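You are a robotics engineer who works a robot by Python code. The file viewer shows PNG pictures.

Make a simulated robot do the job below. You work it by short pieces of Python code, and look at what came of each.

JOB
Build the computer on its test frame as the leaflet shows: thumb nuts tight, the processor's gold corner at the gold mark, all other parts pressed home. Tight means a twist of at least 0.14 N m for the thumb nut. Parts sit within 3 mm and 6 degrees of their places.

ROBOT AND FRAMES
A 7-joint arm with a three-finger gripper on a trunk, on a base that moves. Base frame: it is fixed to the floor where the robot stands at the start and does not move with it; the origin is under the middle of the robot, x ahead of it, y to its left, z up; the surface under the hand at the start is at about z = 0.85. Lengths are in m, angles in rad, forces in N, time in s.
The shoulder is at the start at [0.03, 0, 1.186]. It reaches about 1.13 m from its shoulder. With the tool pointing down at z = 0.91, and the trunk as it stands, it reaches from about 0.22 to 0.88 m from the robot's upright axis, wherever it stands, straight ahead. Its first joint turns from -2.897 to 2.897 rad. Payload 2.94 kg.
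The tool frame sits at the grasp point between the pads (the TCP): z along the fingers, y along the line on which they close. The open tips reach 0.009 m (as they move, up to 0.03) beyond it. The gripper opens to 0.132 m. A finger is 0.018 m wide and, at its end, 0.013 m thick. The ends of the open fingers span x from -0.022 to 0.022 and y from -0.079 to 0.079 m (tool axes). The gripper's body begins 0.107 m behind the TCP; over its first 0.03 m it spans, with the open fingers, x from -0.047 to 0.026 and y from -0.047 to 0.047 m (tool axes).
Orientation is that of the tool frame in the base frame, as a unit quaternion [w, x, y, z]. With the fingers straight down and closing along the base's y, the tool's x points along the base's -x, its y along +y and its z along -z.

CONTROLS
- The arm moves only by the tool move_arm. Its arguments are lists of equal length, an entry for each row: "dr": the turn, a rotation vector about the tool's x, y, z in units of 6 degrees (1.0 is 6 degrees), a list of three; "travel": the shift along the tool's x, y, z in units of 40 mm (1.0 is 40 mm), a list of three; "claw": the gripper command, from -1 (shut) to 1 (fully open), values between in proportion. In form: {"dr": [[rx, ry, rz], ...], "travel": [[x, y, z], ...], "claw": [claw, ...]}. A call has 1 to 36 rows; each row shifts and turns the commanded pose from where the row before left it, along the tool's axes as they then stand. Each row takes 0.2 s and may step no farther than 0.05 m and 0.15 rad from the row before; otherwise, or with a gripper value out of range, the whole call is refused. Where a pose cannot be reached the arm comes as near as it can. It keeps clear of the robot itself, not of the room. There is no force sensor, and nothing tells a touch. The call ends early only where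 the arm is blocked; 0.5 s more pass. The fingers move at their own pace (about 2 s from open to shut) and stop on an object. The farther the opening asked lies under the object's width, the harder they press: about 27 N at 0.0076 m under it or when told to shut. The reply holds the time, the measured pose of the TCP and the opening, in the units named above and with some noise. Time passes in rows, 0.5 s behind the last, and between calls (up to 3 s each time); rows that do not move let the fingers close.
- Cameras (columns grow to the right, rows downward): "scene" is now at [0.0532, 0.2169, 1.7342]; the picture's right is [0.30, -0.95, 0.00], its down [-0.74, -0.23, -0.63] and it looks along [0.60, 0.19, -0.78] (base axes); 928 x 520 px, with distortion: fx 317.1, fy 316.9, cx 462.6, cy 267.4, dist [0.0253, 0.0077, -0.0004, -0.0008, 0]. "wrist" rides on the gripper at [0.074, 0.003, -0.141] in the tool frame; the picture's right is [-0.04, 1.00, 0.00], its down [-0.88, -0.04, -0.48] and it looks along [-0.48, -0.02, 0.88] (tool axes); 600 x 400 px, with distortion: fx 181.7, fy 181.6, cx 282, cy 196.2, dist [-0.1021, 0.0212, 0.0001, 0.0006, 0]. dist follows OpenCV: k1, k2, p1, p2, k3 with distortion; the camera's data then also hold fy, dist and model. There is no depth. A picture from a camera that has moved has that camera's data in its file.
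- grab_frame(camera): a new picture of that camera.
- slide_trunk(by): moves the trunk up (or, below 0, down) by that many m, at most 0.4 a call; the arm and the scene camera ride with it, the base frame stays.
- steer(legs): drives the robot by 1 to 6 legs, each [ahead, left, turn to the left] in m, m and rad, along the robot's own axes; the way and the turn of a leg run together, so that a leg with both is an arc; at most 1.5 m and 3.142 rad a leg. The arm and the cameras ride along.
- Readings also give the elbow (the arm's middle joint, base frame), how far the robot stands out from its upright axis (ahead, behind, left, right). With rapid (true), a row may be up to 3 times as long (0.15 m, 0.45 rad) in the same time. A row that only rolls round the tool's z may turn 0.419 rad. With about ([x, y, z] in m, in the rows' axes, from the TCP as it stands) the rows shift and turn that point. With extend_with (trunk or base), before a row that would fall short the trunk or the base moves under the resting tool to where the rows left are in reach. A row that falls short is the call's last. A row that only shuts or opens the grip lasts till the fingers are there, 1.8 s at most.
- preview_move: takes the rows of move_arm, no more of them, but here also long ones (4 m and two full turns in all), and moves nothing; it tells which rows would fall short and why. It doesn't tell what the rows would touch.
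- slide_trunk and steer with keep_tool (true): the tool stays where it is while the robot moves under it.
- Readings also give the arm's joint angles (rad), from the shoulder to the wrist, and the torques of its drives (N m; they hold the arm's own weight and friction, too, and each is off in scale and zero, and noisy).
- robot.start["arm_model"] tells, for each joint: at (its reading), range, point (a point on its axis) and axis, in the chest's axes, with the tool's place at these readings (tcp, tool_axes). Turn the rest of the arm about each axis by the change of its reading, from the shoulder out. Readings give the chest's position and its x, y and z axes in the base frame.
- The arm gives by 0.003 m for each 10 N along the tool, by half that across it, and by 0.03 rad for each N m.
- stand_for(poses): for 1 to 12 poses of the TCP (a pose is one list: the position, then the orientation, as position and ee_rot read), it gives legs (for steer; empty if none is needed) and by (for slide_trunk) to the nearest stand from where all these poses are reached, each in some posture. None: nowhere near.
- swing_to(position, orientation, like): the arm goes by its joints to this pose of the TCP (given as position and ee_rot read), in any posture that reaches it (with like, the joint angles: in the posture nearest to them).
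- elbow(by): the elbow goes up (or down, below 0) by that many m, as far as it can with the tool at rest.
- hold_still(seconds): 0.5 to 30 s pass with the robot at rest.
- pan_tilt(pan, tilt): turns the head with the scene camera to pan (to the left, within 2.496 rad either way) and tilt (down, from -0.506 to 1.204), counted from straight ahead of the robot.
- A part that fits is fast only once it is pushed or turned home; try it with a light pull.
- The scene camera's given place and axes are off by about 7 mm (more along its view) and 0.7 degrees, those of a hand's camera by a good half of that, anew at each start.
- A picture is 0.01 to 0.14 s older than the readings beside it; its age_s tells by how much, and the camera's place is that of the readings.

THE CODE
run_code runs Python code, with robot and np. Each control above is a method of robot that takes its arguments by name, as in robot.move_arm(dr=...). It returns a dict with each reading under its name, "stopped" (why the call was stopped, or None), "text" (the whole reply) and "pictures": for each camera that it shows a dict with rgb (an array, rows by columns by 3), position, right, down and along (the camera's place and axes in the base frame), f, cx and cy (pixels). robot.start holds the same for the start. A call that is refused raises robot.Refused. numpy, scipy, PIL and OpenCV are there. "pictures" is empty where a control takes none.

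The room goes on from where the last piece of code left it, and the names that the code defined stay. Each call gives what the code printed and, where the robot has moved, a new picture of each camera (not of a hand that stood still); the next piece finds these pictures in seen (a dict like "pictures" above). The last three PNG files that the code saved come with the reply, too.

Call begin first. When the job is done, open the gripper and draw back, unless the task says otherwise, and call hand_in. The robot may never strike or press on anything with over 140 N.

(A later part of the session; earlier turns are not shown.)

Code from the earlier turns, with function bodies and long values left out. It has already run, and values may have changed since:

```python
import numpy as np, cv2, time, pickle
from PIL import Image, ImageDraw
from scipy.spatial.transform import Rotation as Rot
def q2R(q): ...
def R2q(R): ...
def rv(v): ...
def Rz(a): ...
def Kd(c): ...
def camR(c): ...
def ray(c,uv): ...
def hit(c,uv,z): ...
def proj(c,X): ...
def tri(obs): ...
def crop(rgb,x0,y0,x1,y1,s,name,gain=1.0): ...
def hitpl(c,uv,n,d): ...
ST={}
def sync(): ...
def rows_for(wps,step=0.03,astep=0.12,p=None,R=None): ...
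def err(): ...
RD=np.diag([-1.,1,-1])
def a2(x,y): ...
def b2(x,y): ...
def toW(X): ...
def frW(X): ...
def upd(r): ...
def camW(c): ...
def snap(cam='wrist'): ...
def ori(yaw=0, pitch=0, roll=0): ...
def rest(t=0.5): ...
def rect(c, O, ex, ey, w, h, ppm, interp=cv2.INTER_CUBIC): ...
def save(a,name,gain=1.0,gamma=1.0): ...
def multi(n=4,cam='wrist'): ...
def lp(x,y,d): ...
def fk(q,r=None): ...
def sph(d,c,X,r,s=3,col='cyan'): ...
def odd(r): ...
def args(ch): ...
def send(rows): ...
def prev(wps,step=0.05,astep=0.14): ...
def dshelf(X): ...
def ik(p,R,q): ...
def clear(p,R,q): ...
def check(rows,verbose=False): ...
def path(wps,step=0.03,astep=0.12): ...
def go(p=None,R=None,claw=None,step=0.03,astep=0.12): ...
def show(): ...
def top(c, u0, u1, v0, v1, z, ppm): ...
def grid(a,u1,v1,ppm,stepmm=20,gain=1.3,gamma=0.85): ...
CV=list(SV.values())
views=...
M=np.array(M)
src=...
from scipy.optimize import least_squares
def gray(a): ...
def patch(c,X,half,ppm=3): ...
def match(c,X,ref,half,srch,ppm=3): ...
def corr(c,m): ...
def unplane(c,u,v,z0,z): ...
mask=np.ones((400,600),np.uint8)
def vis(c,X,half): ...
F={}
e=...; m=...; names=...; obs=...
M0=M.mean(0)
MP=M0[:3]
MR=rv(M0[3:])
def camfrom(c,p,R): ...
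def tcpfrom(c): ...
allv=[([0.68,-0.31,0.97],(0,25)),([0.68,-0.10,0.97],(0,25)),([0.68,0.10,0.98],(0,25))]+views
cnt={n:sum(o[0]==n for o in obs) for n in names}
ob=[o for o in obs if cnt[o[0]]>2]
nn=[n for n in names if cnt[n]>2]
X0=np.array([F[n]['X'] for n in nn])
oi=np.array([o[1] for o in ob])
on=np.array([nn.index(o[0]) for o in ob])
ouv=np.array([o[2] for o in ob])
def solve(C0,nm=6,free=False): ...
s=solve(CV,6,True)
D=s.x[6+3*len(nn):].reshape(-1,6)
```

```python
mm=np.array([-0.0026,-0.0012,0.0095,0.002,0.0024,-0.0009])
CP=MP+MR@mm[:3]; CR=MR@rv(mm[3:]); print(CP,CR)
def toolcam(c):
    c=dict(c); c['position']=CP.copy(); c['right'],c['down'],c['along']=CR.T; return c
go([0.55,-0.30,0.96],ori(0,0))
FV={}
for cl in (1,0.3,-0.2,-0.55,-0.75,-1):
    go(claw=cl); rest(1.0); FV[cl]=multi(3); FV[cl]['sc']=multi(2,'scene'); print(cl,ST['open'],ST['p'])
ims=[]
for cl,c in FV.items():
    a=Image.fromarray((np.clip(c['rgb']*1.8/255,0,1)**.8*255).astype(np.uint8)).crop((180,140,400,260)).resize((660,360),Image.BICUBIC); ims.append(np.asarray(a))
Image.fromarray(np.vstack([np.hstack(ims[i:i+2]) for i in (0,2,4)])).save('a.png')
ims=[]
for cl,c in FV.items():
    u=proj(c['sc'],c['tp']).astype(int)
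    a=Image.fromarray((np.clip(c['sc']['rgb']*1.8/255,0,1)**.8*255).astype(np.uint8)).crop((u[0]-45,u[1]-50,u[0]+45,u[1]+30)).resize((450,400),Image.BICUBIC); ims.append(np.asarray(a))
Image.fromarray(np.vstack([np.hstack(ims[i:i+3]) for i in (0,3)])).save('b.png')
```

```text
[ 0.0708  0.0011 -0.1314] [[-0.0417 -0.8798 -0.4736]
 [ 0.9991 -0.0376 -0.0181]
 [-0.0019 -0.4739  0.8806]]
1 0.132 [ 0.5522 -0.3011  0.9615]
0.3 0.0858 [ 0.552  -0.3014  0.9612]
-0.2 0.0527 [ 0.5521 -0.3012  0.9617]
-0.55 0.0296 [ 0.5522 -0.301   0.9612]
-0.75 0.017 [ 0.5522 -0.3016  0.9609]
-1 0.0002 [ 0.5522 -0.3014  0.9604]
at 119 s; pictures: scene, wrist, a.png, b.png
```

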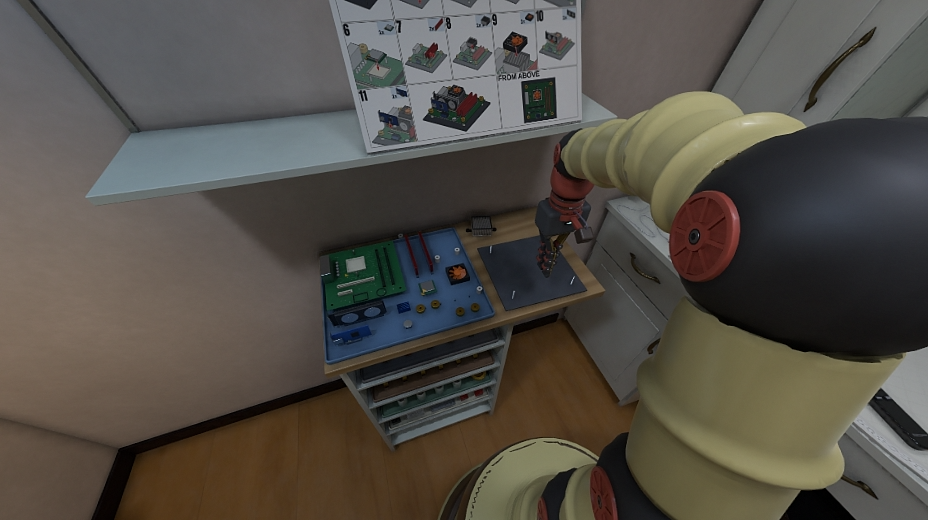

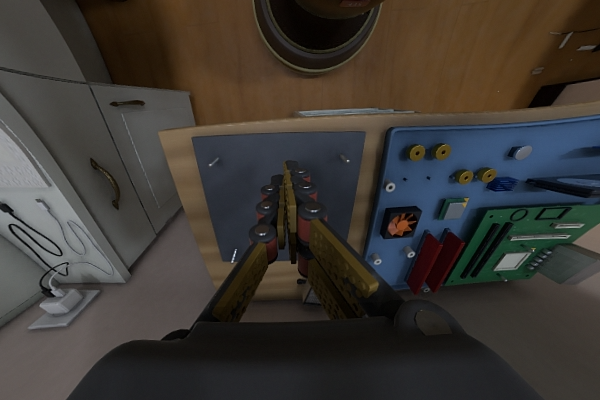

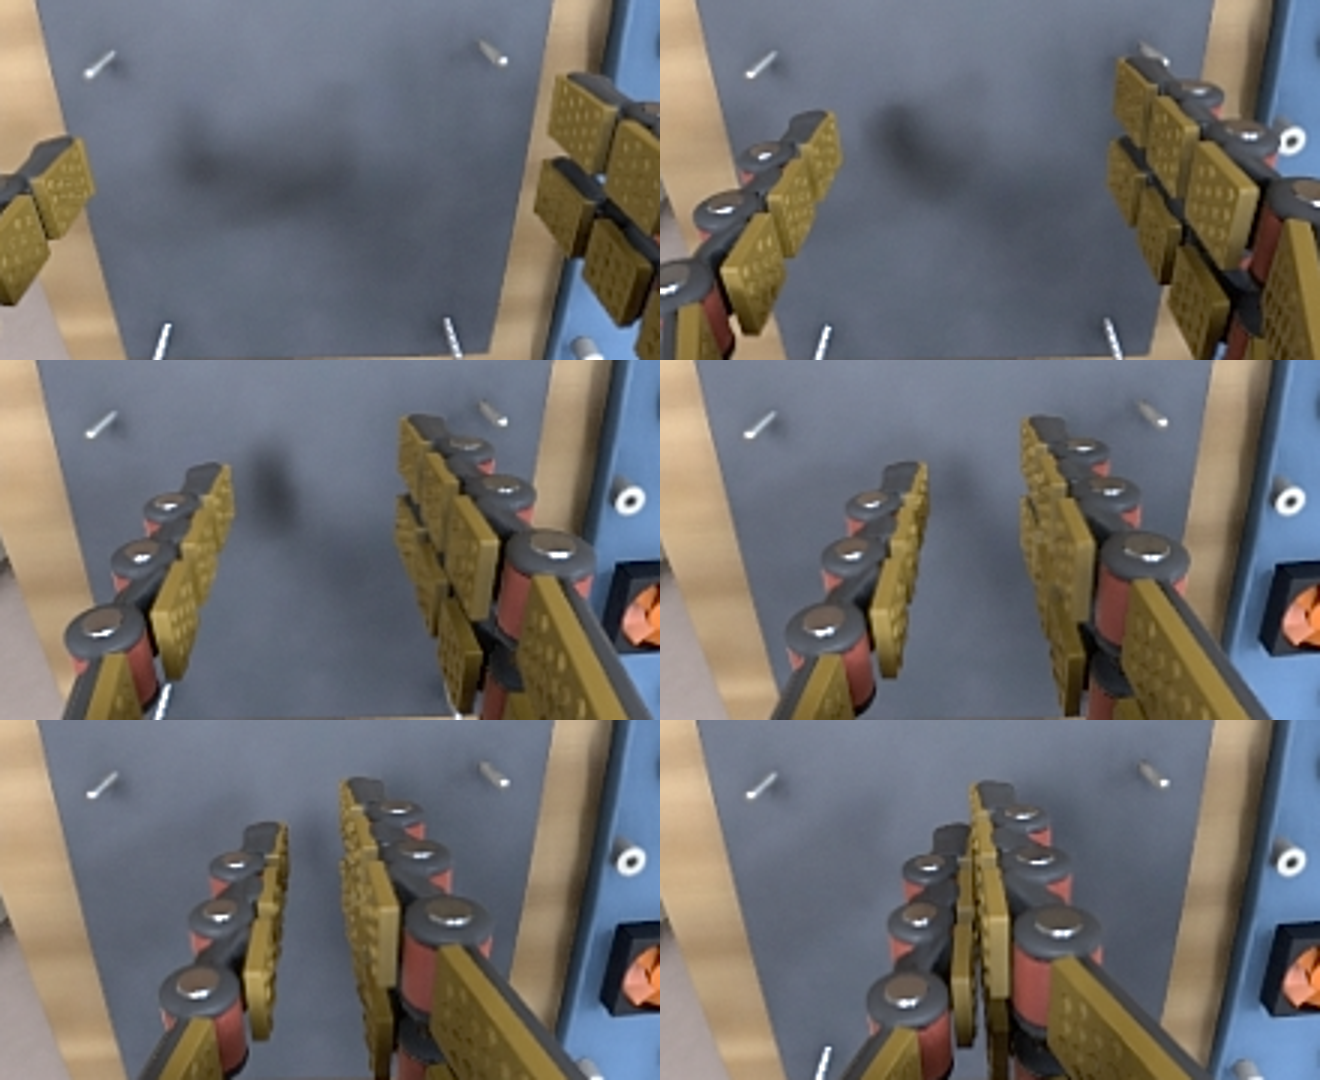

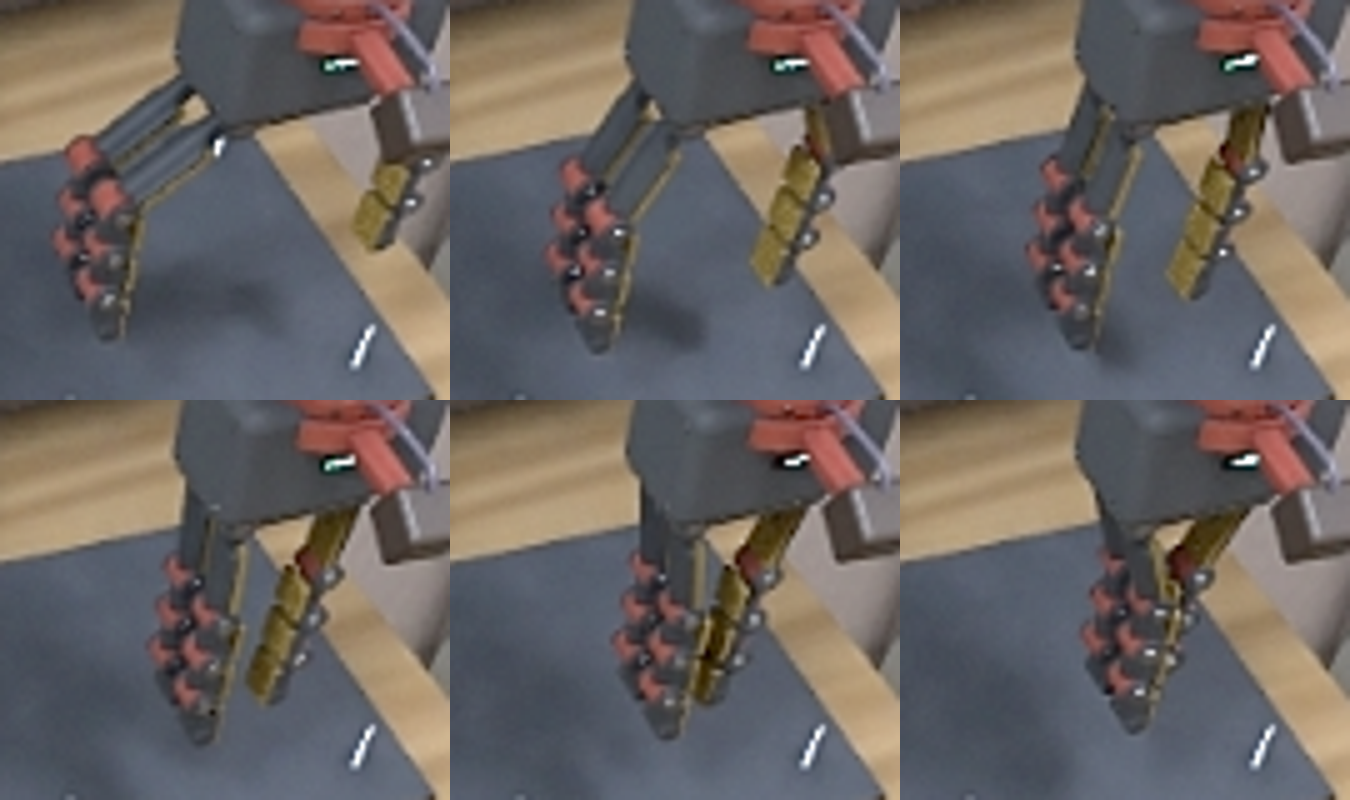

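```python
tc=toolcam(FV[1])
def mp(x,y): return (180+(x%660)/3-.5,140+(y%360)/3-.5)
def hitax(c,uv,ax,val):
    r=ray(c,uv)[0]; return c['position']+r*(val-c['position'][ax])/r[ax]
D={0.132:[(79,139),(94,188),(556,76),(549,122),(541,163),(535,206)],0.0858:[(832,113),(841,156),(1118,58),(1114,98),(1112,141),(1108,180)],0.0527:[(228,464),(234,509),(402,417),(399,460),(398,496),(395,535)],0.0296:[(924,463),(928,508),(1023,418),(1021,458),(1021,498),(1020,537)],0.017:[(286,823),None,(343,780)],0.0002:[None,None,(972,786)]}
xs=[0.009,-0.009,0.022,0.004,-0.004,-0.022]
for o,L in D.items():
    print(o)
    for i,p in enumerate(L):
        if p: print('  ',i,'by y',hitax(tc,mp(*p),1,(-o/2 if i<2 else o/2))*1000,'by x',hitax(tc,mp(*p),0,xs[i])*1000)
```

```text
0.132
   0 by y [  9.455 -66.      6.341] by x [  9.     -66.498    7.3632]
   1 by y [ -7.466  -66.       7.8111] by x [ -9.     -67.3161  10.5411]
   2 by y [22.6467 66.      6.0131] by x [22.     66.872   7.8602]
   3 by y [ 9.4229 66.      5.5549] by x [ 4.     71.7359 17.6637]
   4 by y [-3.7143 66.      6.0538] by x [-4.     66.2489  6.581 ]
   5 by y [-17.6627  66.       4.8563] by x [-22.      69.1824  11.5403]
0.0858
   0 by y [  9.154  -42.9     23.5549] by x [  9.     -43.01    23.9424]
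   1 by y [ -6.7495 -42.9     25.6387] by x [ -9.     -44.1779  30.1985]
   2 by y [23.8227 42.9    20.7117] by x [22.     44.5223 26.6184]
   3 by y [11.2212 42.9    21.4771] by x [ 4.     47.9672 40.0191]
   4 by y [-2.1398 42.9    19.5386] by x [-4.     43.9661 23.3903]
   5 by y [-16.2211  42.9     20.0473] by x [-22.      45.6759  30.1098]
0.0527
   0 by y [  8.8432 -26.35    29.8924] by x [  9.     -26.2805  29.484 ]
   1 by y [ -7.7966 -26.35    31.444 ] by x [ -9.     -26.7707  33.9387]
   2 by y [25.1518 26.35   19.0697] by x [22.     28.0935 29.4679]
   3 by y [11.1142 26.35   21.6615] by x [ 4.     29.3594 39.9182]
   4 by y [-0.4711 26.35   21.0205] by x [-4.     27.6    28.5718]
   5 by y [-15.7856  26.35    23.8862] by x [-22.      28.1618  35.0371]
0.0296
   0 by y [  9.1261 -14.8     28.6813] by x [  9.     -14.8326  29.0088]
   1 by y [ -6.9754 -14.8     29.4849] by x [ -9.     -15.2145  33.6753]
   2 by y [26.7317 14.8    14.2177] by x [22.     16.2703 29.8671]
   3 by y [12.8089 14.8    20.0564] by x [ 4.     16.8797 43.079 ]
   4 by y [-0.0171 14.8    19.5977] by x [-4.     15.5699 28.0953]
   5 by y [-15.259   14.8     22.4895] by x [-22.      15.8722  34.5498]
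0.017
   0 by y [ 4.7562 -8.5    39.1875] by x [ 9.     -7.8817 28.2191]
   2 by y [30.7231  8.5    -0.037 ] by x [22.     10.1084 28.5836]
0.0002
   2 by y [-47.7192   0.1    245.7714] by x [22.      0.6983 23.8251]
at 119 s; pictures: none, as the robot has not moved
```

```python
src=r'''
def tipz(o): return 0.030-(0.061-np.sqrt(0.061**2-(o/2-0.02)**2))
def cl(o): return float(np.clip(o/0.066-1,-1,1))
def toolcam(c):
    c=dict(c); c['position']=CP.copy(); c['right'],c['down'],c['along']=CR.T; return c
def tcpfrom(c):
    R=camR(c)@MR.T; return c['position']-R@MP,R
def setpose(c,p,R):
    c=dict(c); c['p']=np.array(p); c['R']=np.array(R); c['position']=p+R@CP; c['right'],c['down'],c['along']=(R@CR).T; return c
def fix(c):
    p,R=tcpfrom(c); R=R@rv(0.3*Rot.from_matrix(R.T@c['tR']).as_rotvec()); return setpose(c,(p+c['tp'])/2,R)
def look(n=2):
    return fix(multi(n))
def tone(a,gain=1.5,gamma=0.8): return (np.clip(np.asarray(a,float)*gain/255,0,1)**gamma*255).astype(np.uint8)
def vcam(c,X,span,N=500):
    # virtual pinhole camera at c's place, aimed at X, upright
    a=np.array(X)-c['position']; L=np.linalg.norm(a); a/=L
    up=np.array([0,0,1.]) if abs(a[2])<0.9 else np.array([1.,0,0])
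    r=np.cross(a,up); r/=np.linalg.norm(r); d=np.cross(a,r); f=N*L/span
    v=dict(position=c['position'],right=r,down=d,along=a,f=f,fy=f,cx=N/2-.5,cy=N/2-.5,dist=np.zeros(5))
    g=(np.arange(N)-N/2+.5)/f; Xs=c['position']+a+g[None,:,None]*r+g[:,None,None]*d
    uv=proj(c,Xs.reshape(-1,3)).reshape(N,N,2).astype(np.float32)
    v['rgb']=cv2.remap(np.asarray(c['rgb'],np.float32),uv[...,0],uv[...,1],cv2.INTER_CUBIC); return v
def draw(v,curves=(),gain=1.5,col='cyan',label=None):
    im=Image.fromarray(tone(v['rgb'],gain)); d=ImageDraw.Draw(im)
    for C in curves:
        cc=col
        if isinstance(C,tuple): C,cc=C
        uv=np.atleast_2d(proj(v,C))
        if len(uv)==1: x,y=uv[0]; d.line([(x-4,y),(x+4,y)],fill=cc); d.line([(x,y-4),(x,y+4)],fill=cc)
        else: d.line([tuple(x) for x in uv],fill=cc)
    if label: d.text((3,3),label,fill='yellow')
    return np.asarray(im)
def mont(ims,n,name='a.png'):
    ims=list(ims)
    while len(ims)%n: ims.append(np.zeros_like(ims[0]))
    Image.fromarray(np.vstack([np.hstack(ims[i:i+n]) for i in range(0,len(ims),n)])).save(name)
def circ(X,r,R=np.eye(3),n=40):
    t=np.linspace(0,2*np.pi,n); return np.array(X)+r*(np.outer(np.cos(t),R[:,0])+np.outer(np.sin(t),R[:,1]))
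'''
open('lib8.py','w').write(src); exec(src)
CV=[fix(c) for c in CV]
go([0.62,-0.28,0.96],ori(0,25),claw=1)
BV=[]
for p,o in [([0.75,-0.28,0.935],(0,35)),([0.75,-0.19,0.935],(0,35)),([0.75,-0.08,0.94],(0,35)),([0.76,0.025,0.94],(0,35)),([0.76,0.09,0.945],(0,35))]:
    go(p,ori(*o)); rest(); show(); BV.append(look(4))
mont([draw(vcam(BV[0],[.81,-.225,.87],.12)),draw(vcam(BV[1],[.81,-.225,.87],.12)),draw(vcam(BV[2],[.81,-.225,.87],.12)),
      draw(vcam(BV[2],[.84,.02,.86],.08),gain=2.5),draw(vcam(BV[3],[.84,.02,.86],.08),gain=2.5),draw(vcam(BV[4],[.84,.02,.86],.08),gain=2.5)],3)
```

```text
p [ 0.7511 -0.2807  0.9326] err mm [ 1.1 -0.7 -2.4] rot [0.003 0.006 0.001] open 0.132 q [ 0.3   0.08  0.37  1.76  0.48  0.39 -0.7 ] clr 0.031
p [ 0.7497 -0.191   0.9336] err mm [-0.3 -1.  -1.4] rot [0.002 0.003 0.004] open 0.132 q [ 0.12  0.05  0.34  1.84  0.25  0.32 -0.34] clr 0.032
p [ 0.7523 -0.0803  0.9372] err mm [ 2.3 -0.3 -2.8] rot [0.002 0.006 0.003] open 0.132 q [-0.1   0.05  0.32  1.84 -0.16  0.32  0.23] clr 0.027
p [0.7575 0.0262 0.9385] err mm [-2.5  1.2 -1.5] rot [0.003 0.006 0.001] open 0.132 q [-0.3   0.09  0.36  1.74 -0.44  0.4   0.65] clr 0.022
p [0.7599 0.089  0.9436] err mm [-0.1 -1.  -1.4] rot [0.003 0.006 0.001] open 0.132 q [-0.42  0.13  0.36  1.66 -0.51  0.47  0.81] clr 0.017
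at 130 s; pictures: scene, wrist, a.png
```

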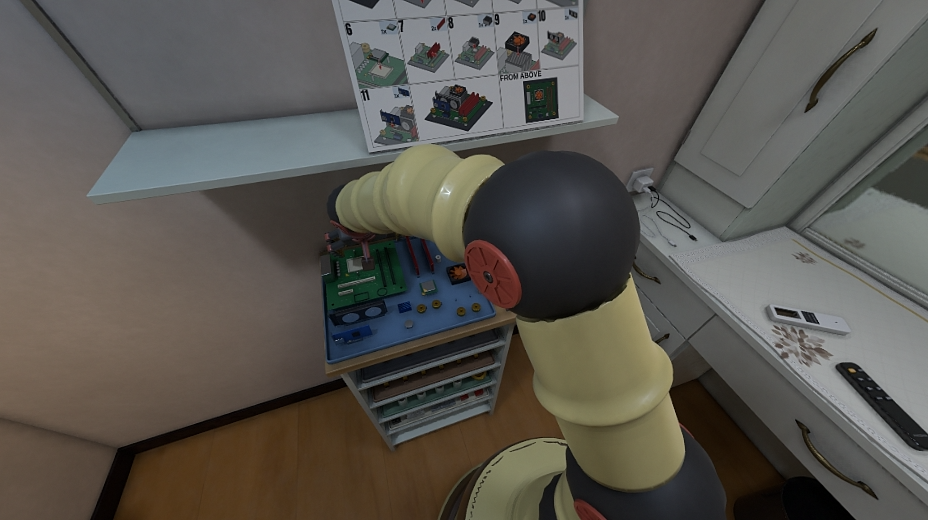

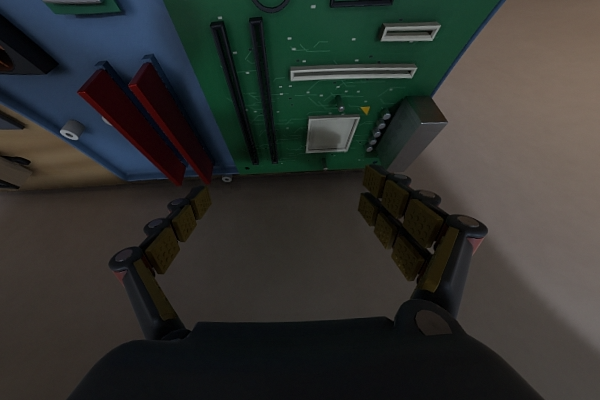

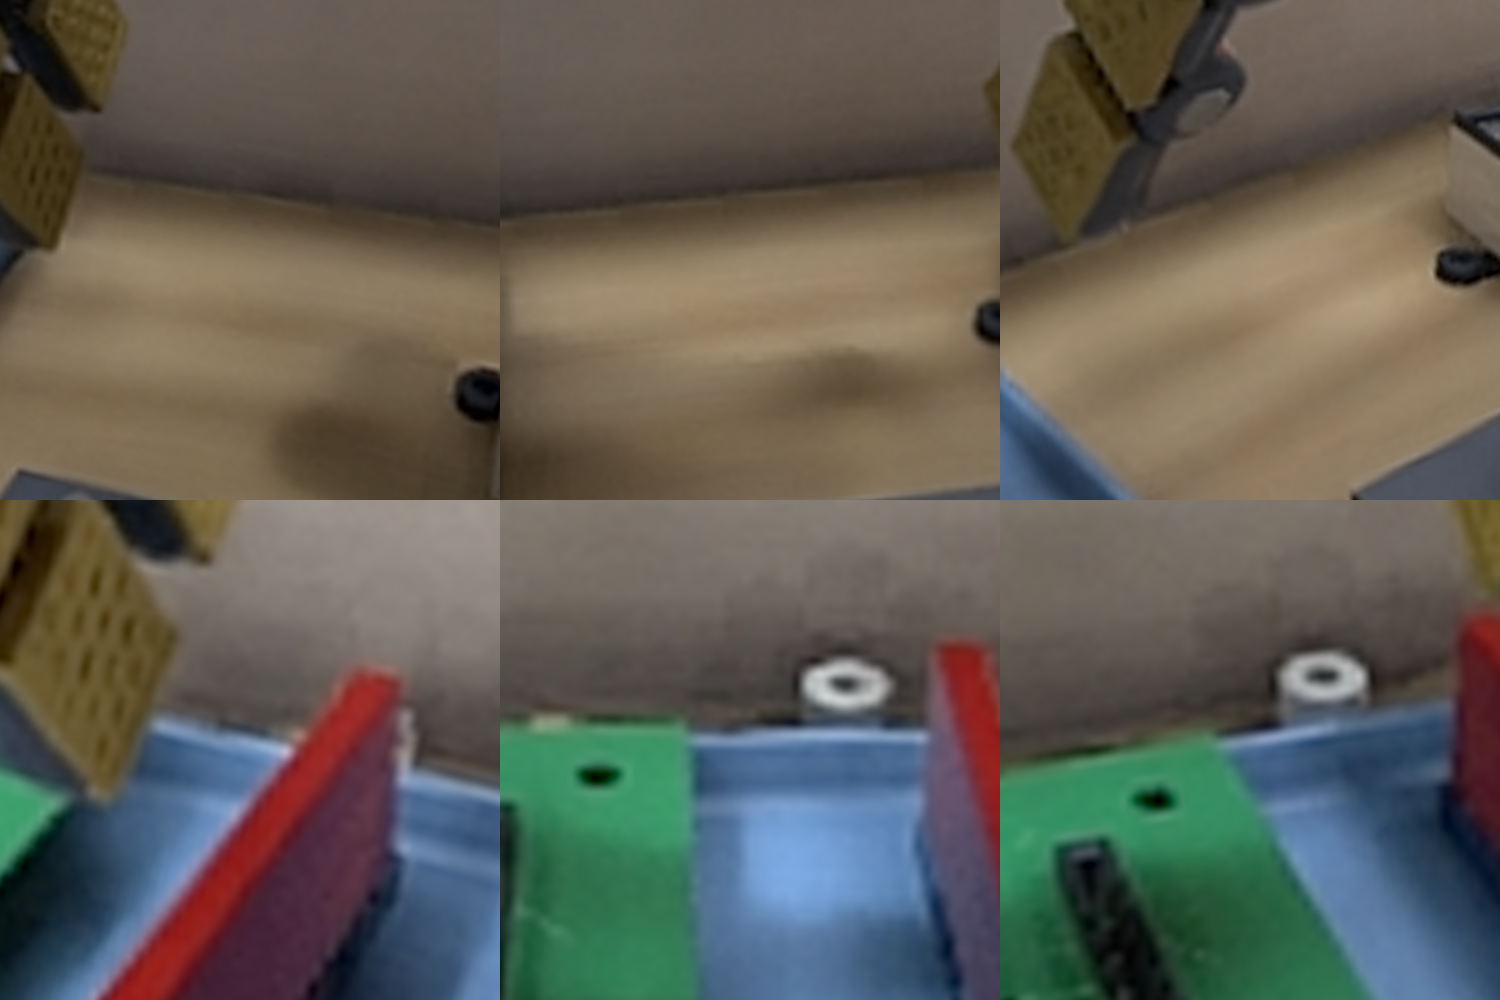

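```python
mont([tone(BV[0]['rgb']),tone(BV[1]['rgb']),tone(CV[16]['rgb']),tone(FV[1]['rgb'])],2,'a.png')
f1=fix(FV[1])
mont([np.asarray(grid(top(c,0.72,0.88,-0.40,-0.14,0.851,2.5),0.88,-0.14,2.5)) for c in (CV[0],f1,BV[0],BV[1])],2,'b.png')
```

```text
at 130 s; pictures: a.png, b.png
```

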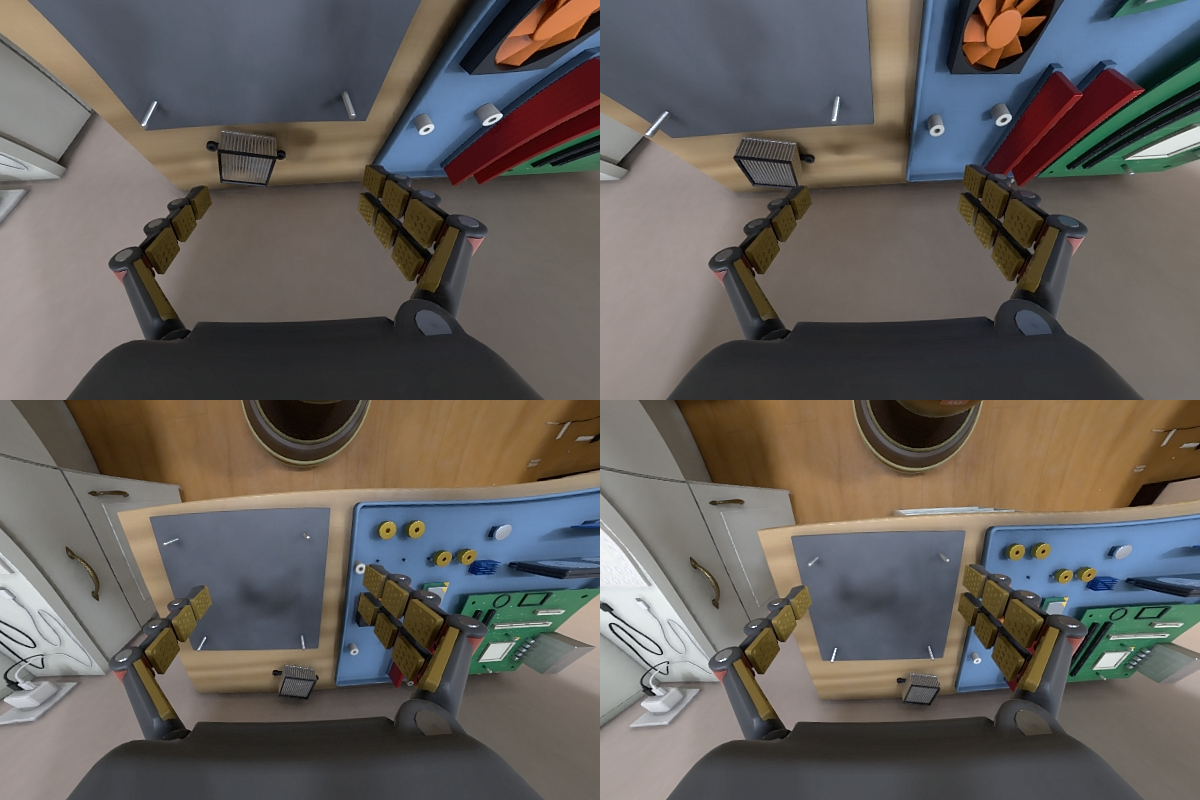

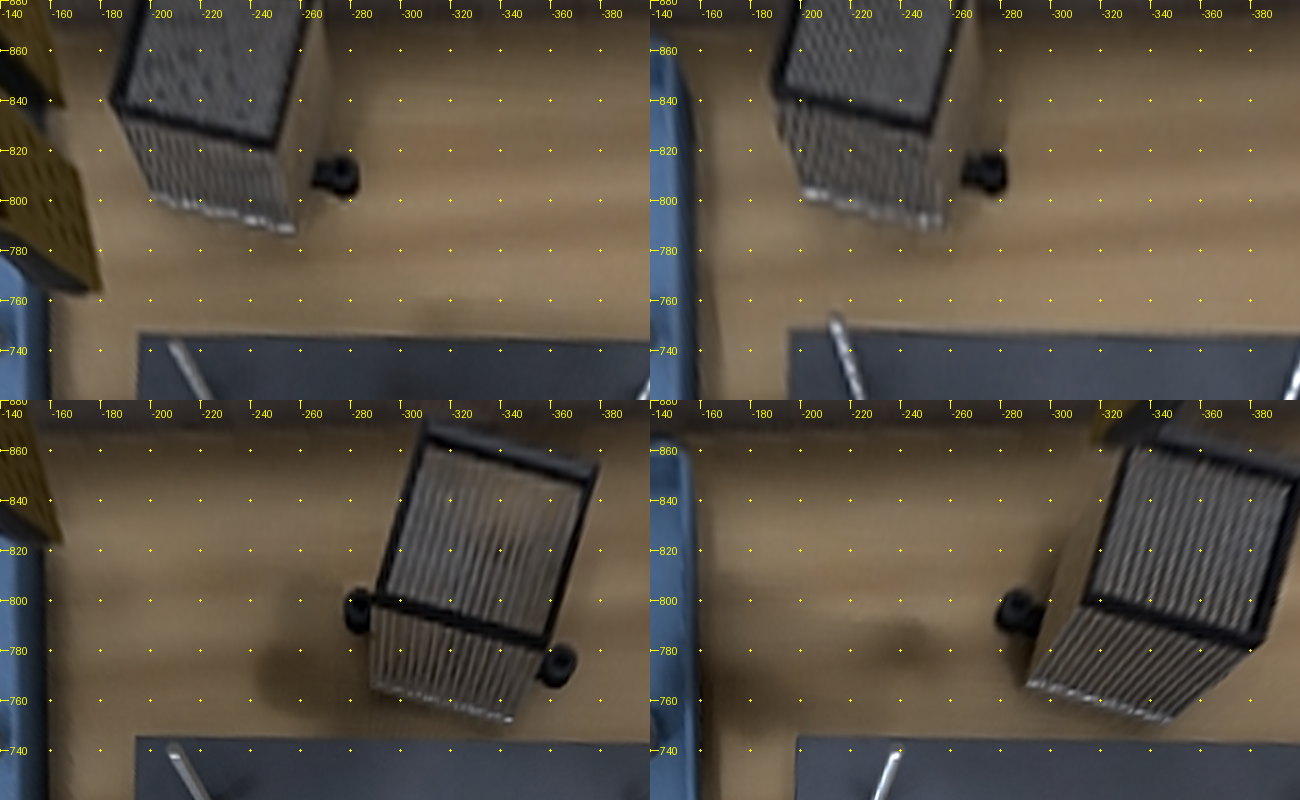

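```python
go([0.66,0.09,0.96],ori(0,28))
SVW=[]
for p,o in [([0.56,0.16,0.955],(0,25)),([0.52,0.06,0.93],(0,35)),([0.52,-0.06,0.91],(0,35)),([0.52,-0.17,0.91],(0,35)),([0.52,-0.33,0.92],(0,35))]:
    go(p,ori(*o)); rest(); show(); SVW.append(look(4))
mont([draw(vcam(SVW[0],[.56,.16,.875],.16)),draw(vcam(SVW[1],[.56,.15,.875],.16)),draw(vcam(SVW[1],[.575,.045,.86],.08)),
      draw(vcam(SVW[2],[.60,-.02,.86],.09)),draw(vcam(SVW[3],[.57,-.125,.86],.09)),draw(vcam(SVW[3],[.545,-.22,.865],.07))],3)
```

```text
p [0.5595 0.1593 0.9557] err mm [-0.5 -0.7  0.7] rot [-0.003  0.    -0.002] open 0.132 q [-0.71 -0.12  0.37  1.88 -0.44  0.71  1.  ] clr 0.143
p [0.5216 0.0634 0.9315] err mm [1.6 3.4 1.5] rot [-0.     0.002  0.003] open 0.132 q [-0.64 -0.4   0.51  2.17 -0.8   0.49  1.28] clr 0.218
Traceback (most recent call last):
  File "code26", line 5, in <module>
    go(p,ori(*o)); rest(); show(); SVW.append(look(4))
    ~~^^^^^^^^^^^
RuntimeError: wrist joints [-0.271  -0.4218  0.4029  2.3721 -0.6654  0.2467  0.8711] at row 4
at 136 s; pictures: scene, wrist
```

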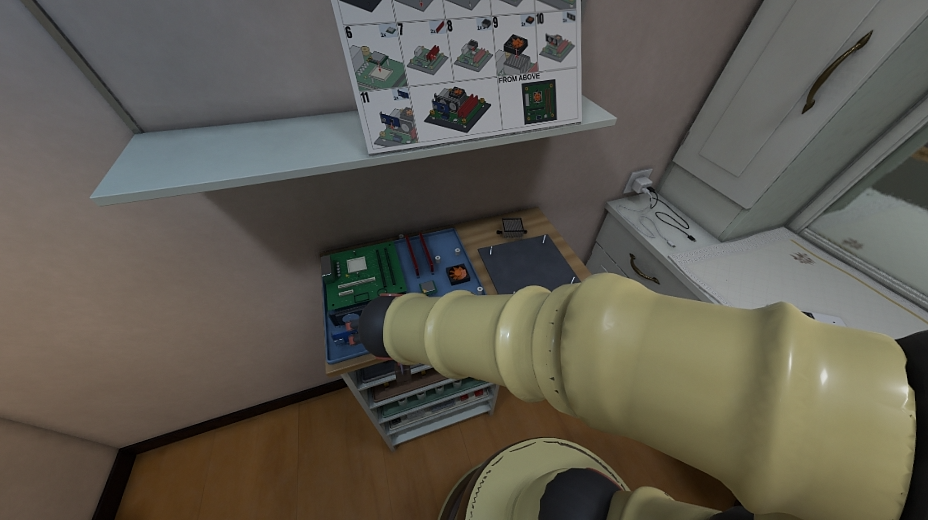

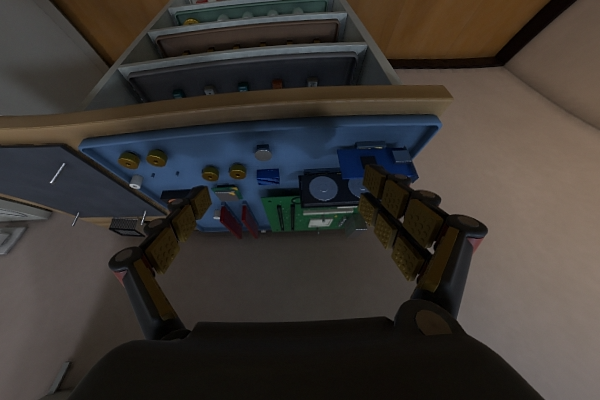

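```python
go([0.54,-0.05,0.98],ori(0,5)); show()
upd(robot.steer(legs=[[-0.11,0,0]])); sync(); show(); print(ST['r']['robot x, y, heading'],ST['r']['trunk travel left (down, up)'],ST['elbow'])
go([0.54,-0.05,0.96],ori(0,10)); show(); print(ST['elbow'],fk(ST['q'])[1][4])
r=upd(robot.elbow(by=-0.2)); show(); print(odd(r),ST['elbow'],fk(ST['q'])[1][4],ST['r']['trunk travel left (down, up)']); sync()
go([0.52,-0.06,0.91],ori(0,35)); rest(); show(); print(ST['elbow'],fk(ST['q'])[1][4]); SVW.append(look(4))
```

```text
p [ 0.542  -0.0502  0.979 ] err mm [ 2.  -0.2 -1. ] rot [0.003 0.004 0.001] open 0.132 q [-0.19 -0.13  0.22  1.97 -0.01  1.    0.19] clr 0.087
p [ 0.4336 -0.0507  0.9801] err mm [0. 0. 0.] rot [0. 0. 0.] open 0.132 q [-0.19 -0.14  0.22  1.97 -0.02  1.    0.2 ] clr 0.195
[0.0323, -0.1288, 0.449] [-0.026, 0.514] [ 0.0285 -0.1215  1.4033]
p [ 0.54   -0.0499  0.9624] err mm [0.  0.1 2.4] rot [-0.003  0.001 -0.001] open 0.132 q [-0.17  0.05  0.23  1.79 -0.04  0.9   0.18] clr 0.111
[ 0.1134 -0.111   1.3903] [ 0.8669  0.1412 -0.4782]
p [ 0.5404 -0.0498  0.9621] err mm [0.4 0.2 2.1] rot [-0.001  0.    -0.001] open 0.132 q [-0.17 -0.38  1.03  1.18 -0.03  1.13  0.17] clr 0.111
['out of reach, approached as far as the arm can: row 1'] [ 0.0847 -0.1141  1.2943] [ 0.9531  0.1552 -0.26  ] [-0.026, 0.514]
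p [ 0.5181 -0.0599  0.9102] err mm [-1.9  0.1  0.2] rot [0.005 0.005 0.   ] open 0.132 q [-0.19 -0.78  1.25  1.57 -0.2   0.52  0.33] clr 0.231
[-0.0195 -0.1339  1.2794] [ 0.8803  0.1652 -0.4448]
at 146 s; pictures: scene, wrist
```

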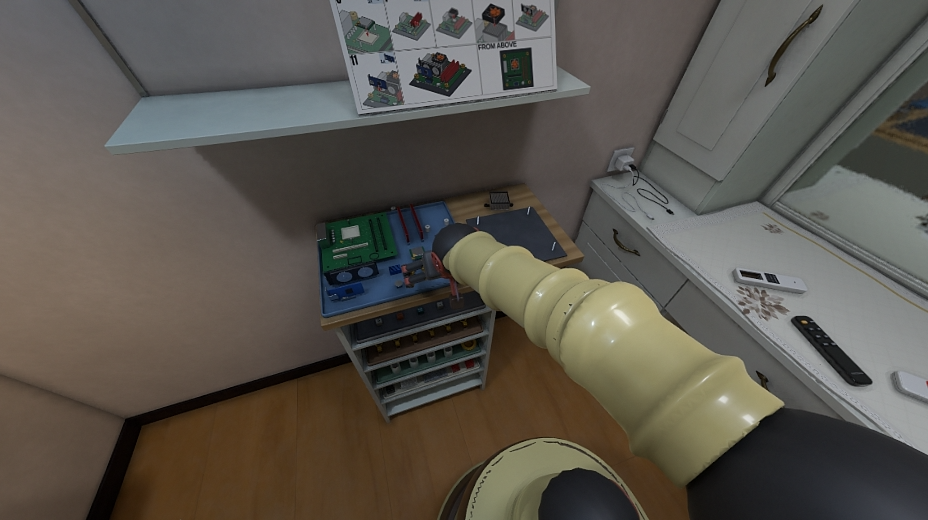

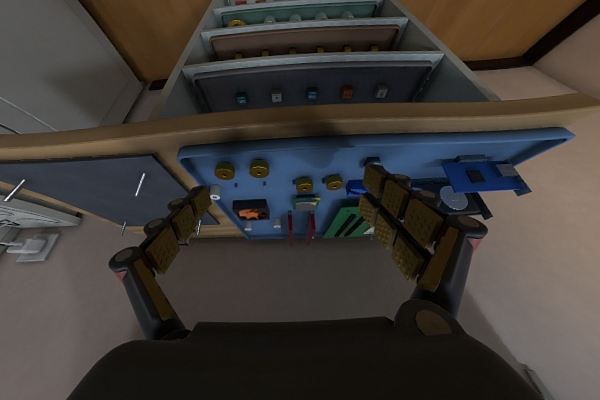

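```python
for p,o in [([0.60,-0.03,0.92],(0,35)),([0.60,-0.15,0.915],(0,35)),([0.57,-0.26,0.925],(0,35))]:
    go(p,ori(*o)); rest(); show(); SVW.append(look(4))
mont([draw(vcam(SVW[0],[.56,.16,.875],.16)),draw(vcam(SVW[2],[.56,.15,.875],.16)),draw(vcam(SVW[3],[.565,.045,.86],.07)),
      draw(vcam(SVW[3],[.61,-.02,.86],.08)),draw(vcam(SVW[4],[.57,-.125,.86],.08)),draw(vcam(SVW[5],[.545,-.22,.865],.06))],3)
```

```text
p [ 0.5983 -0.0295  0.9203] err mm [-1.7  0.5  0.3] rot [0.004 0.003 0.002] open 0.132 q [-0.22 -0.53  1.22  1.33 -0.24  0.53  0.39] clr 0.162
p [ 0.5968 -0.1478  0.914 ] err mm [-3.2  2.2 -1. ] rot [0.004 0.003 0.002] open 0.132 q [ 0.04 -0.53  1.2   1.4   0.08  0.46 -0.11] clr 0.168
p [ 0.5693 -0.2591  0.922 ] err mm [-0.7  0.9 -3. ] rot [0.004 0.003 0.002] open 0.132 q [ 0.3  -0.57  1.21  1.4   0.35  0.55 -0.56] clr 0.183
at 152 s; pictures: scene, wrist, a.png
```

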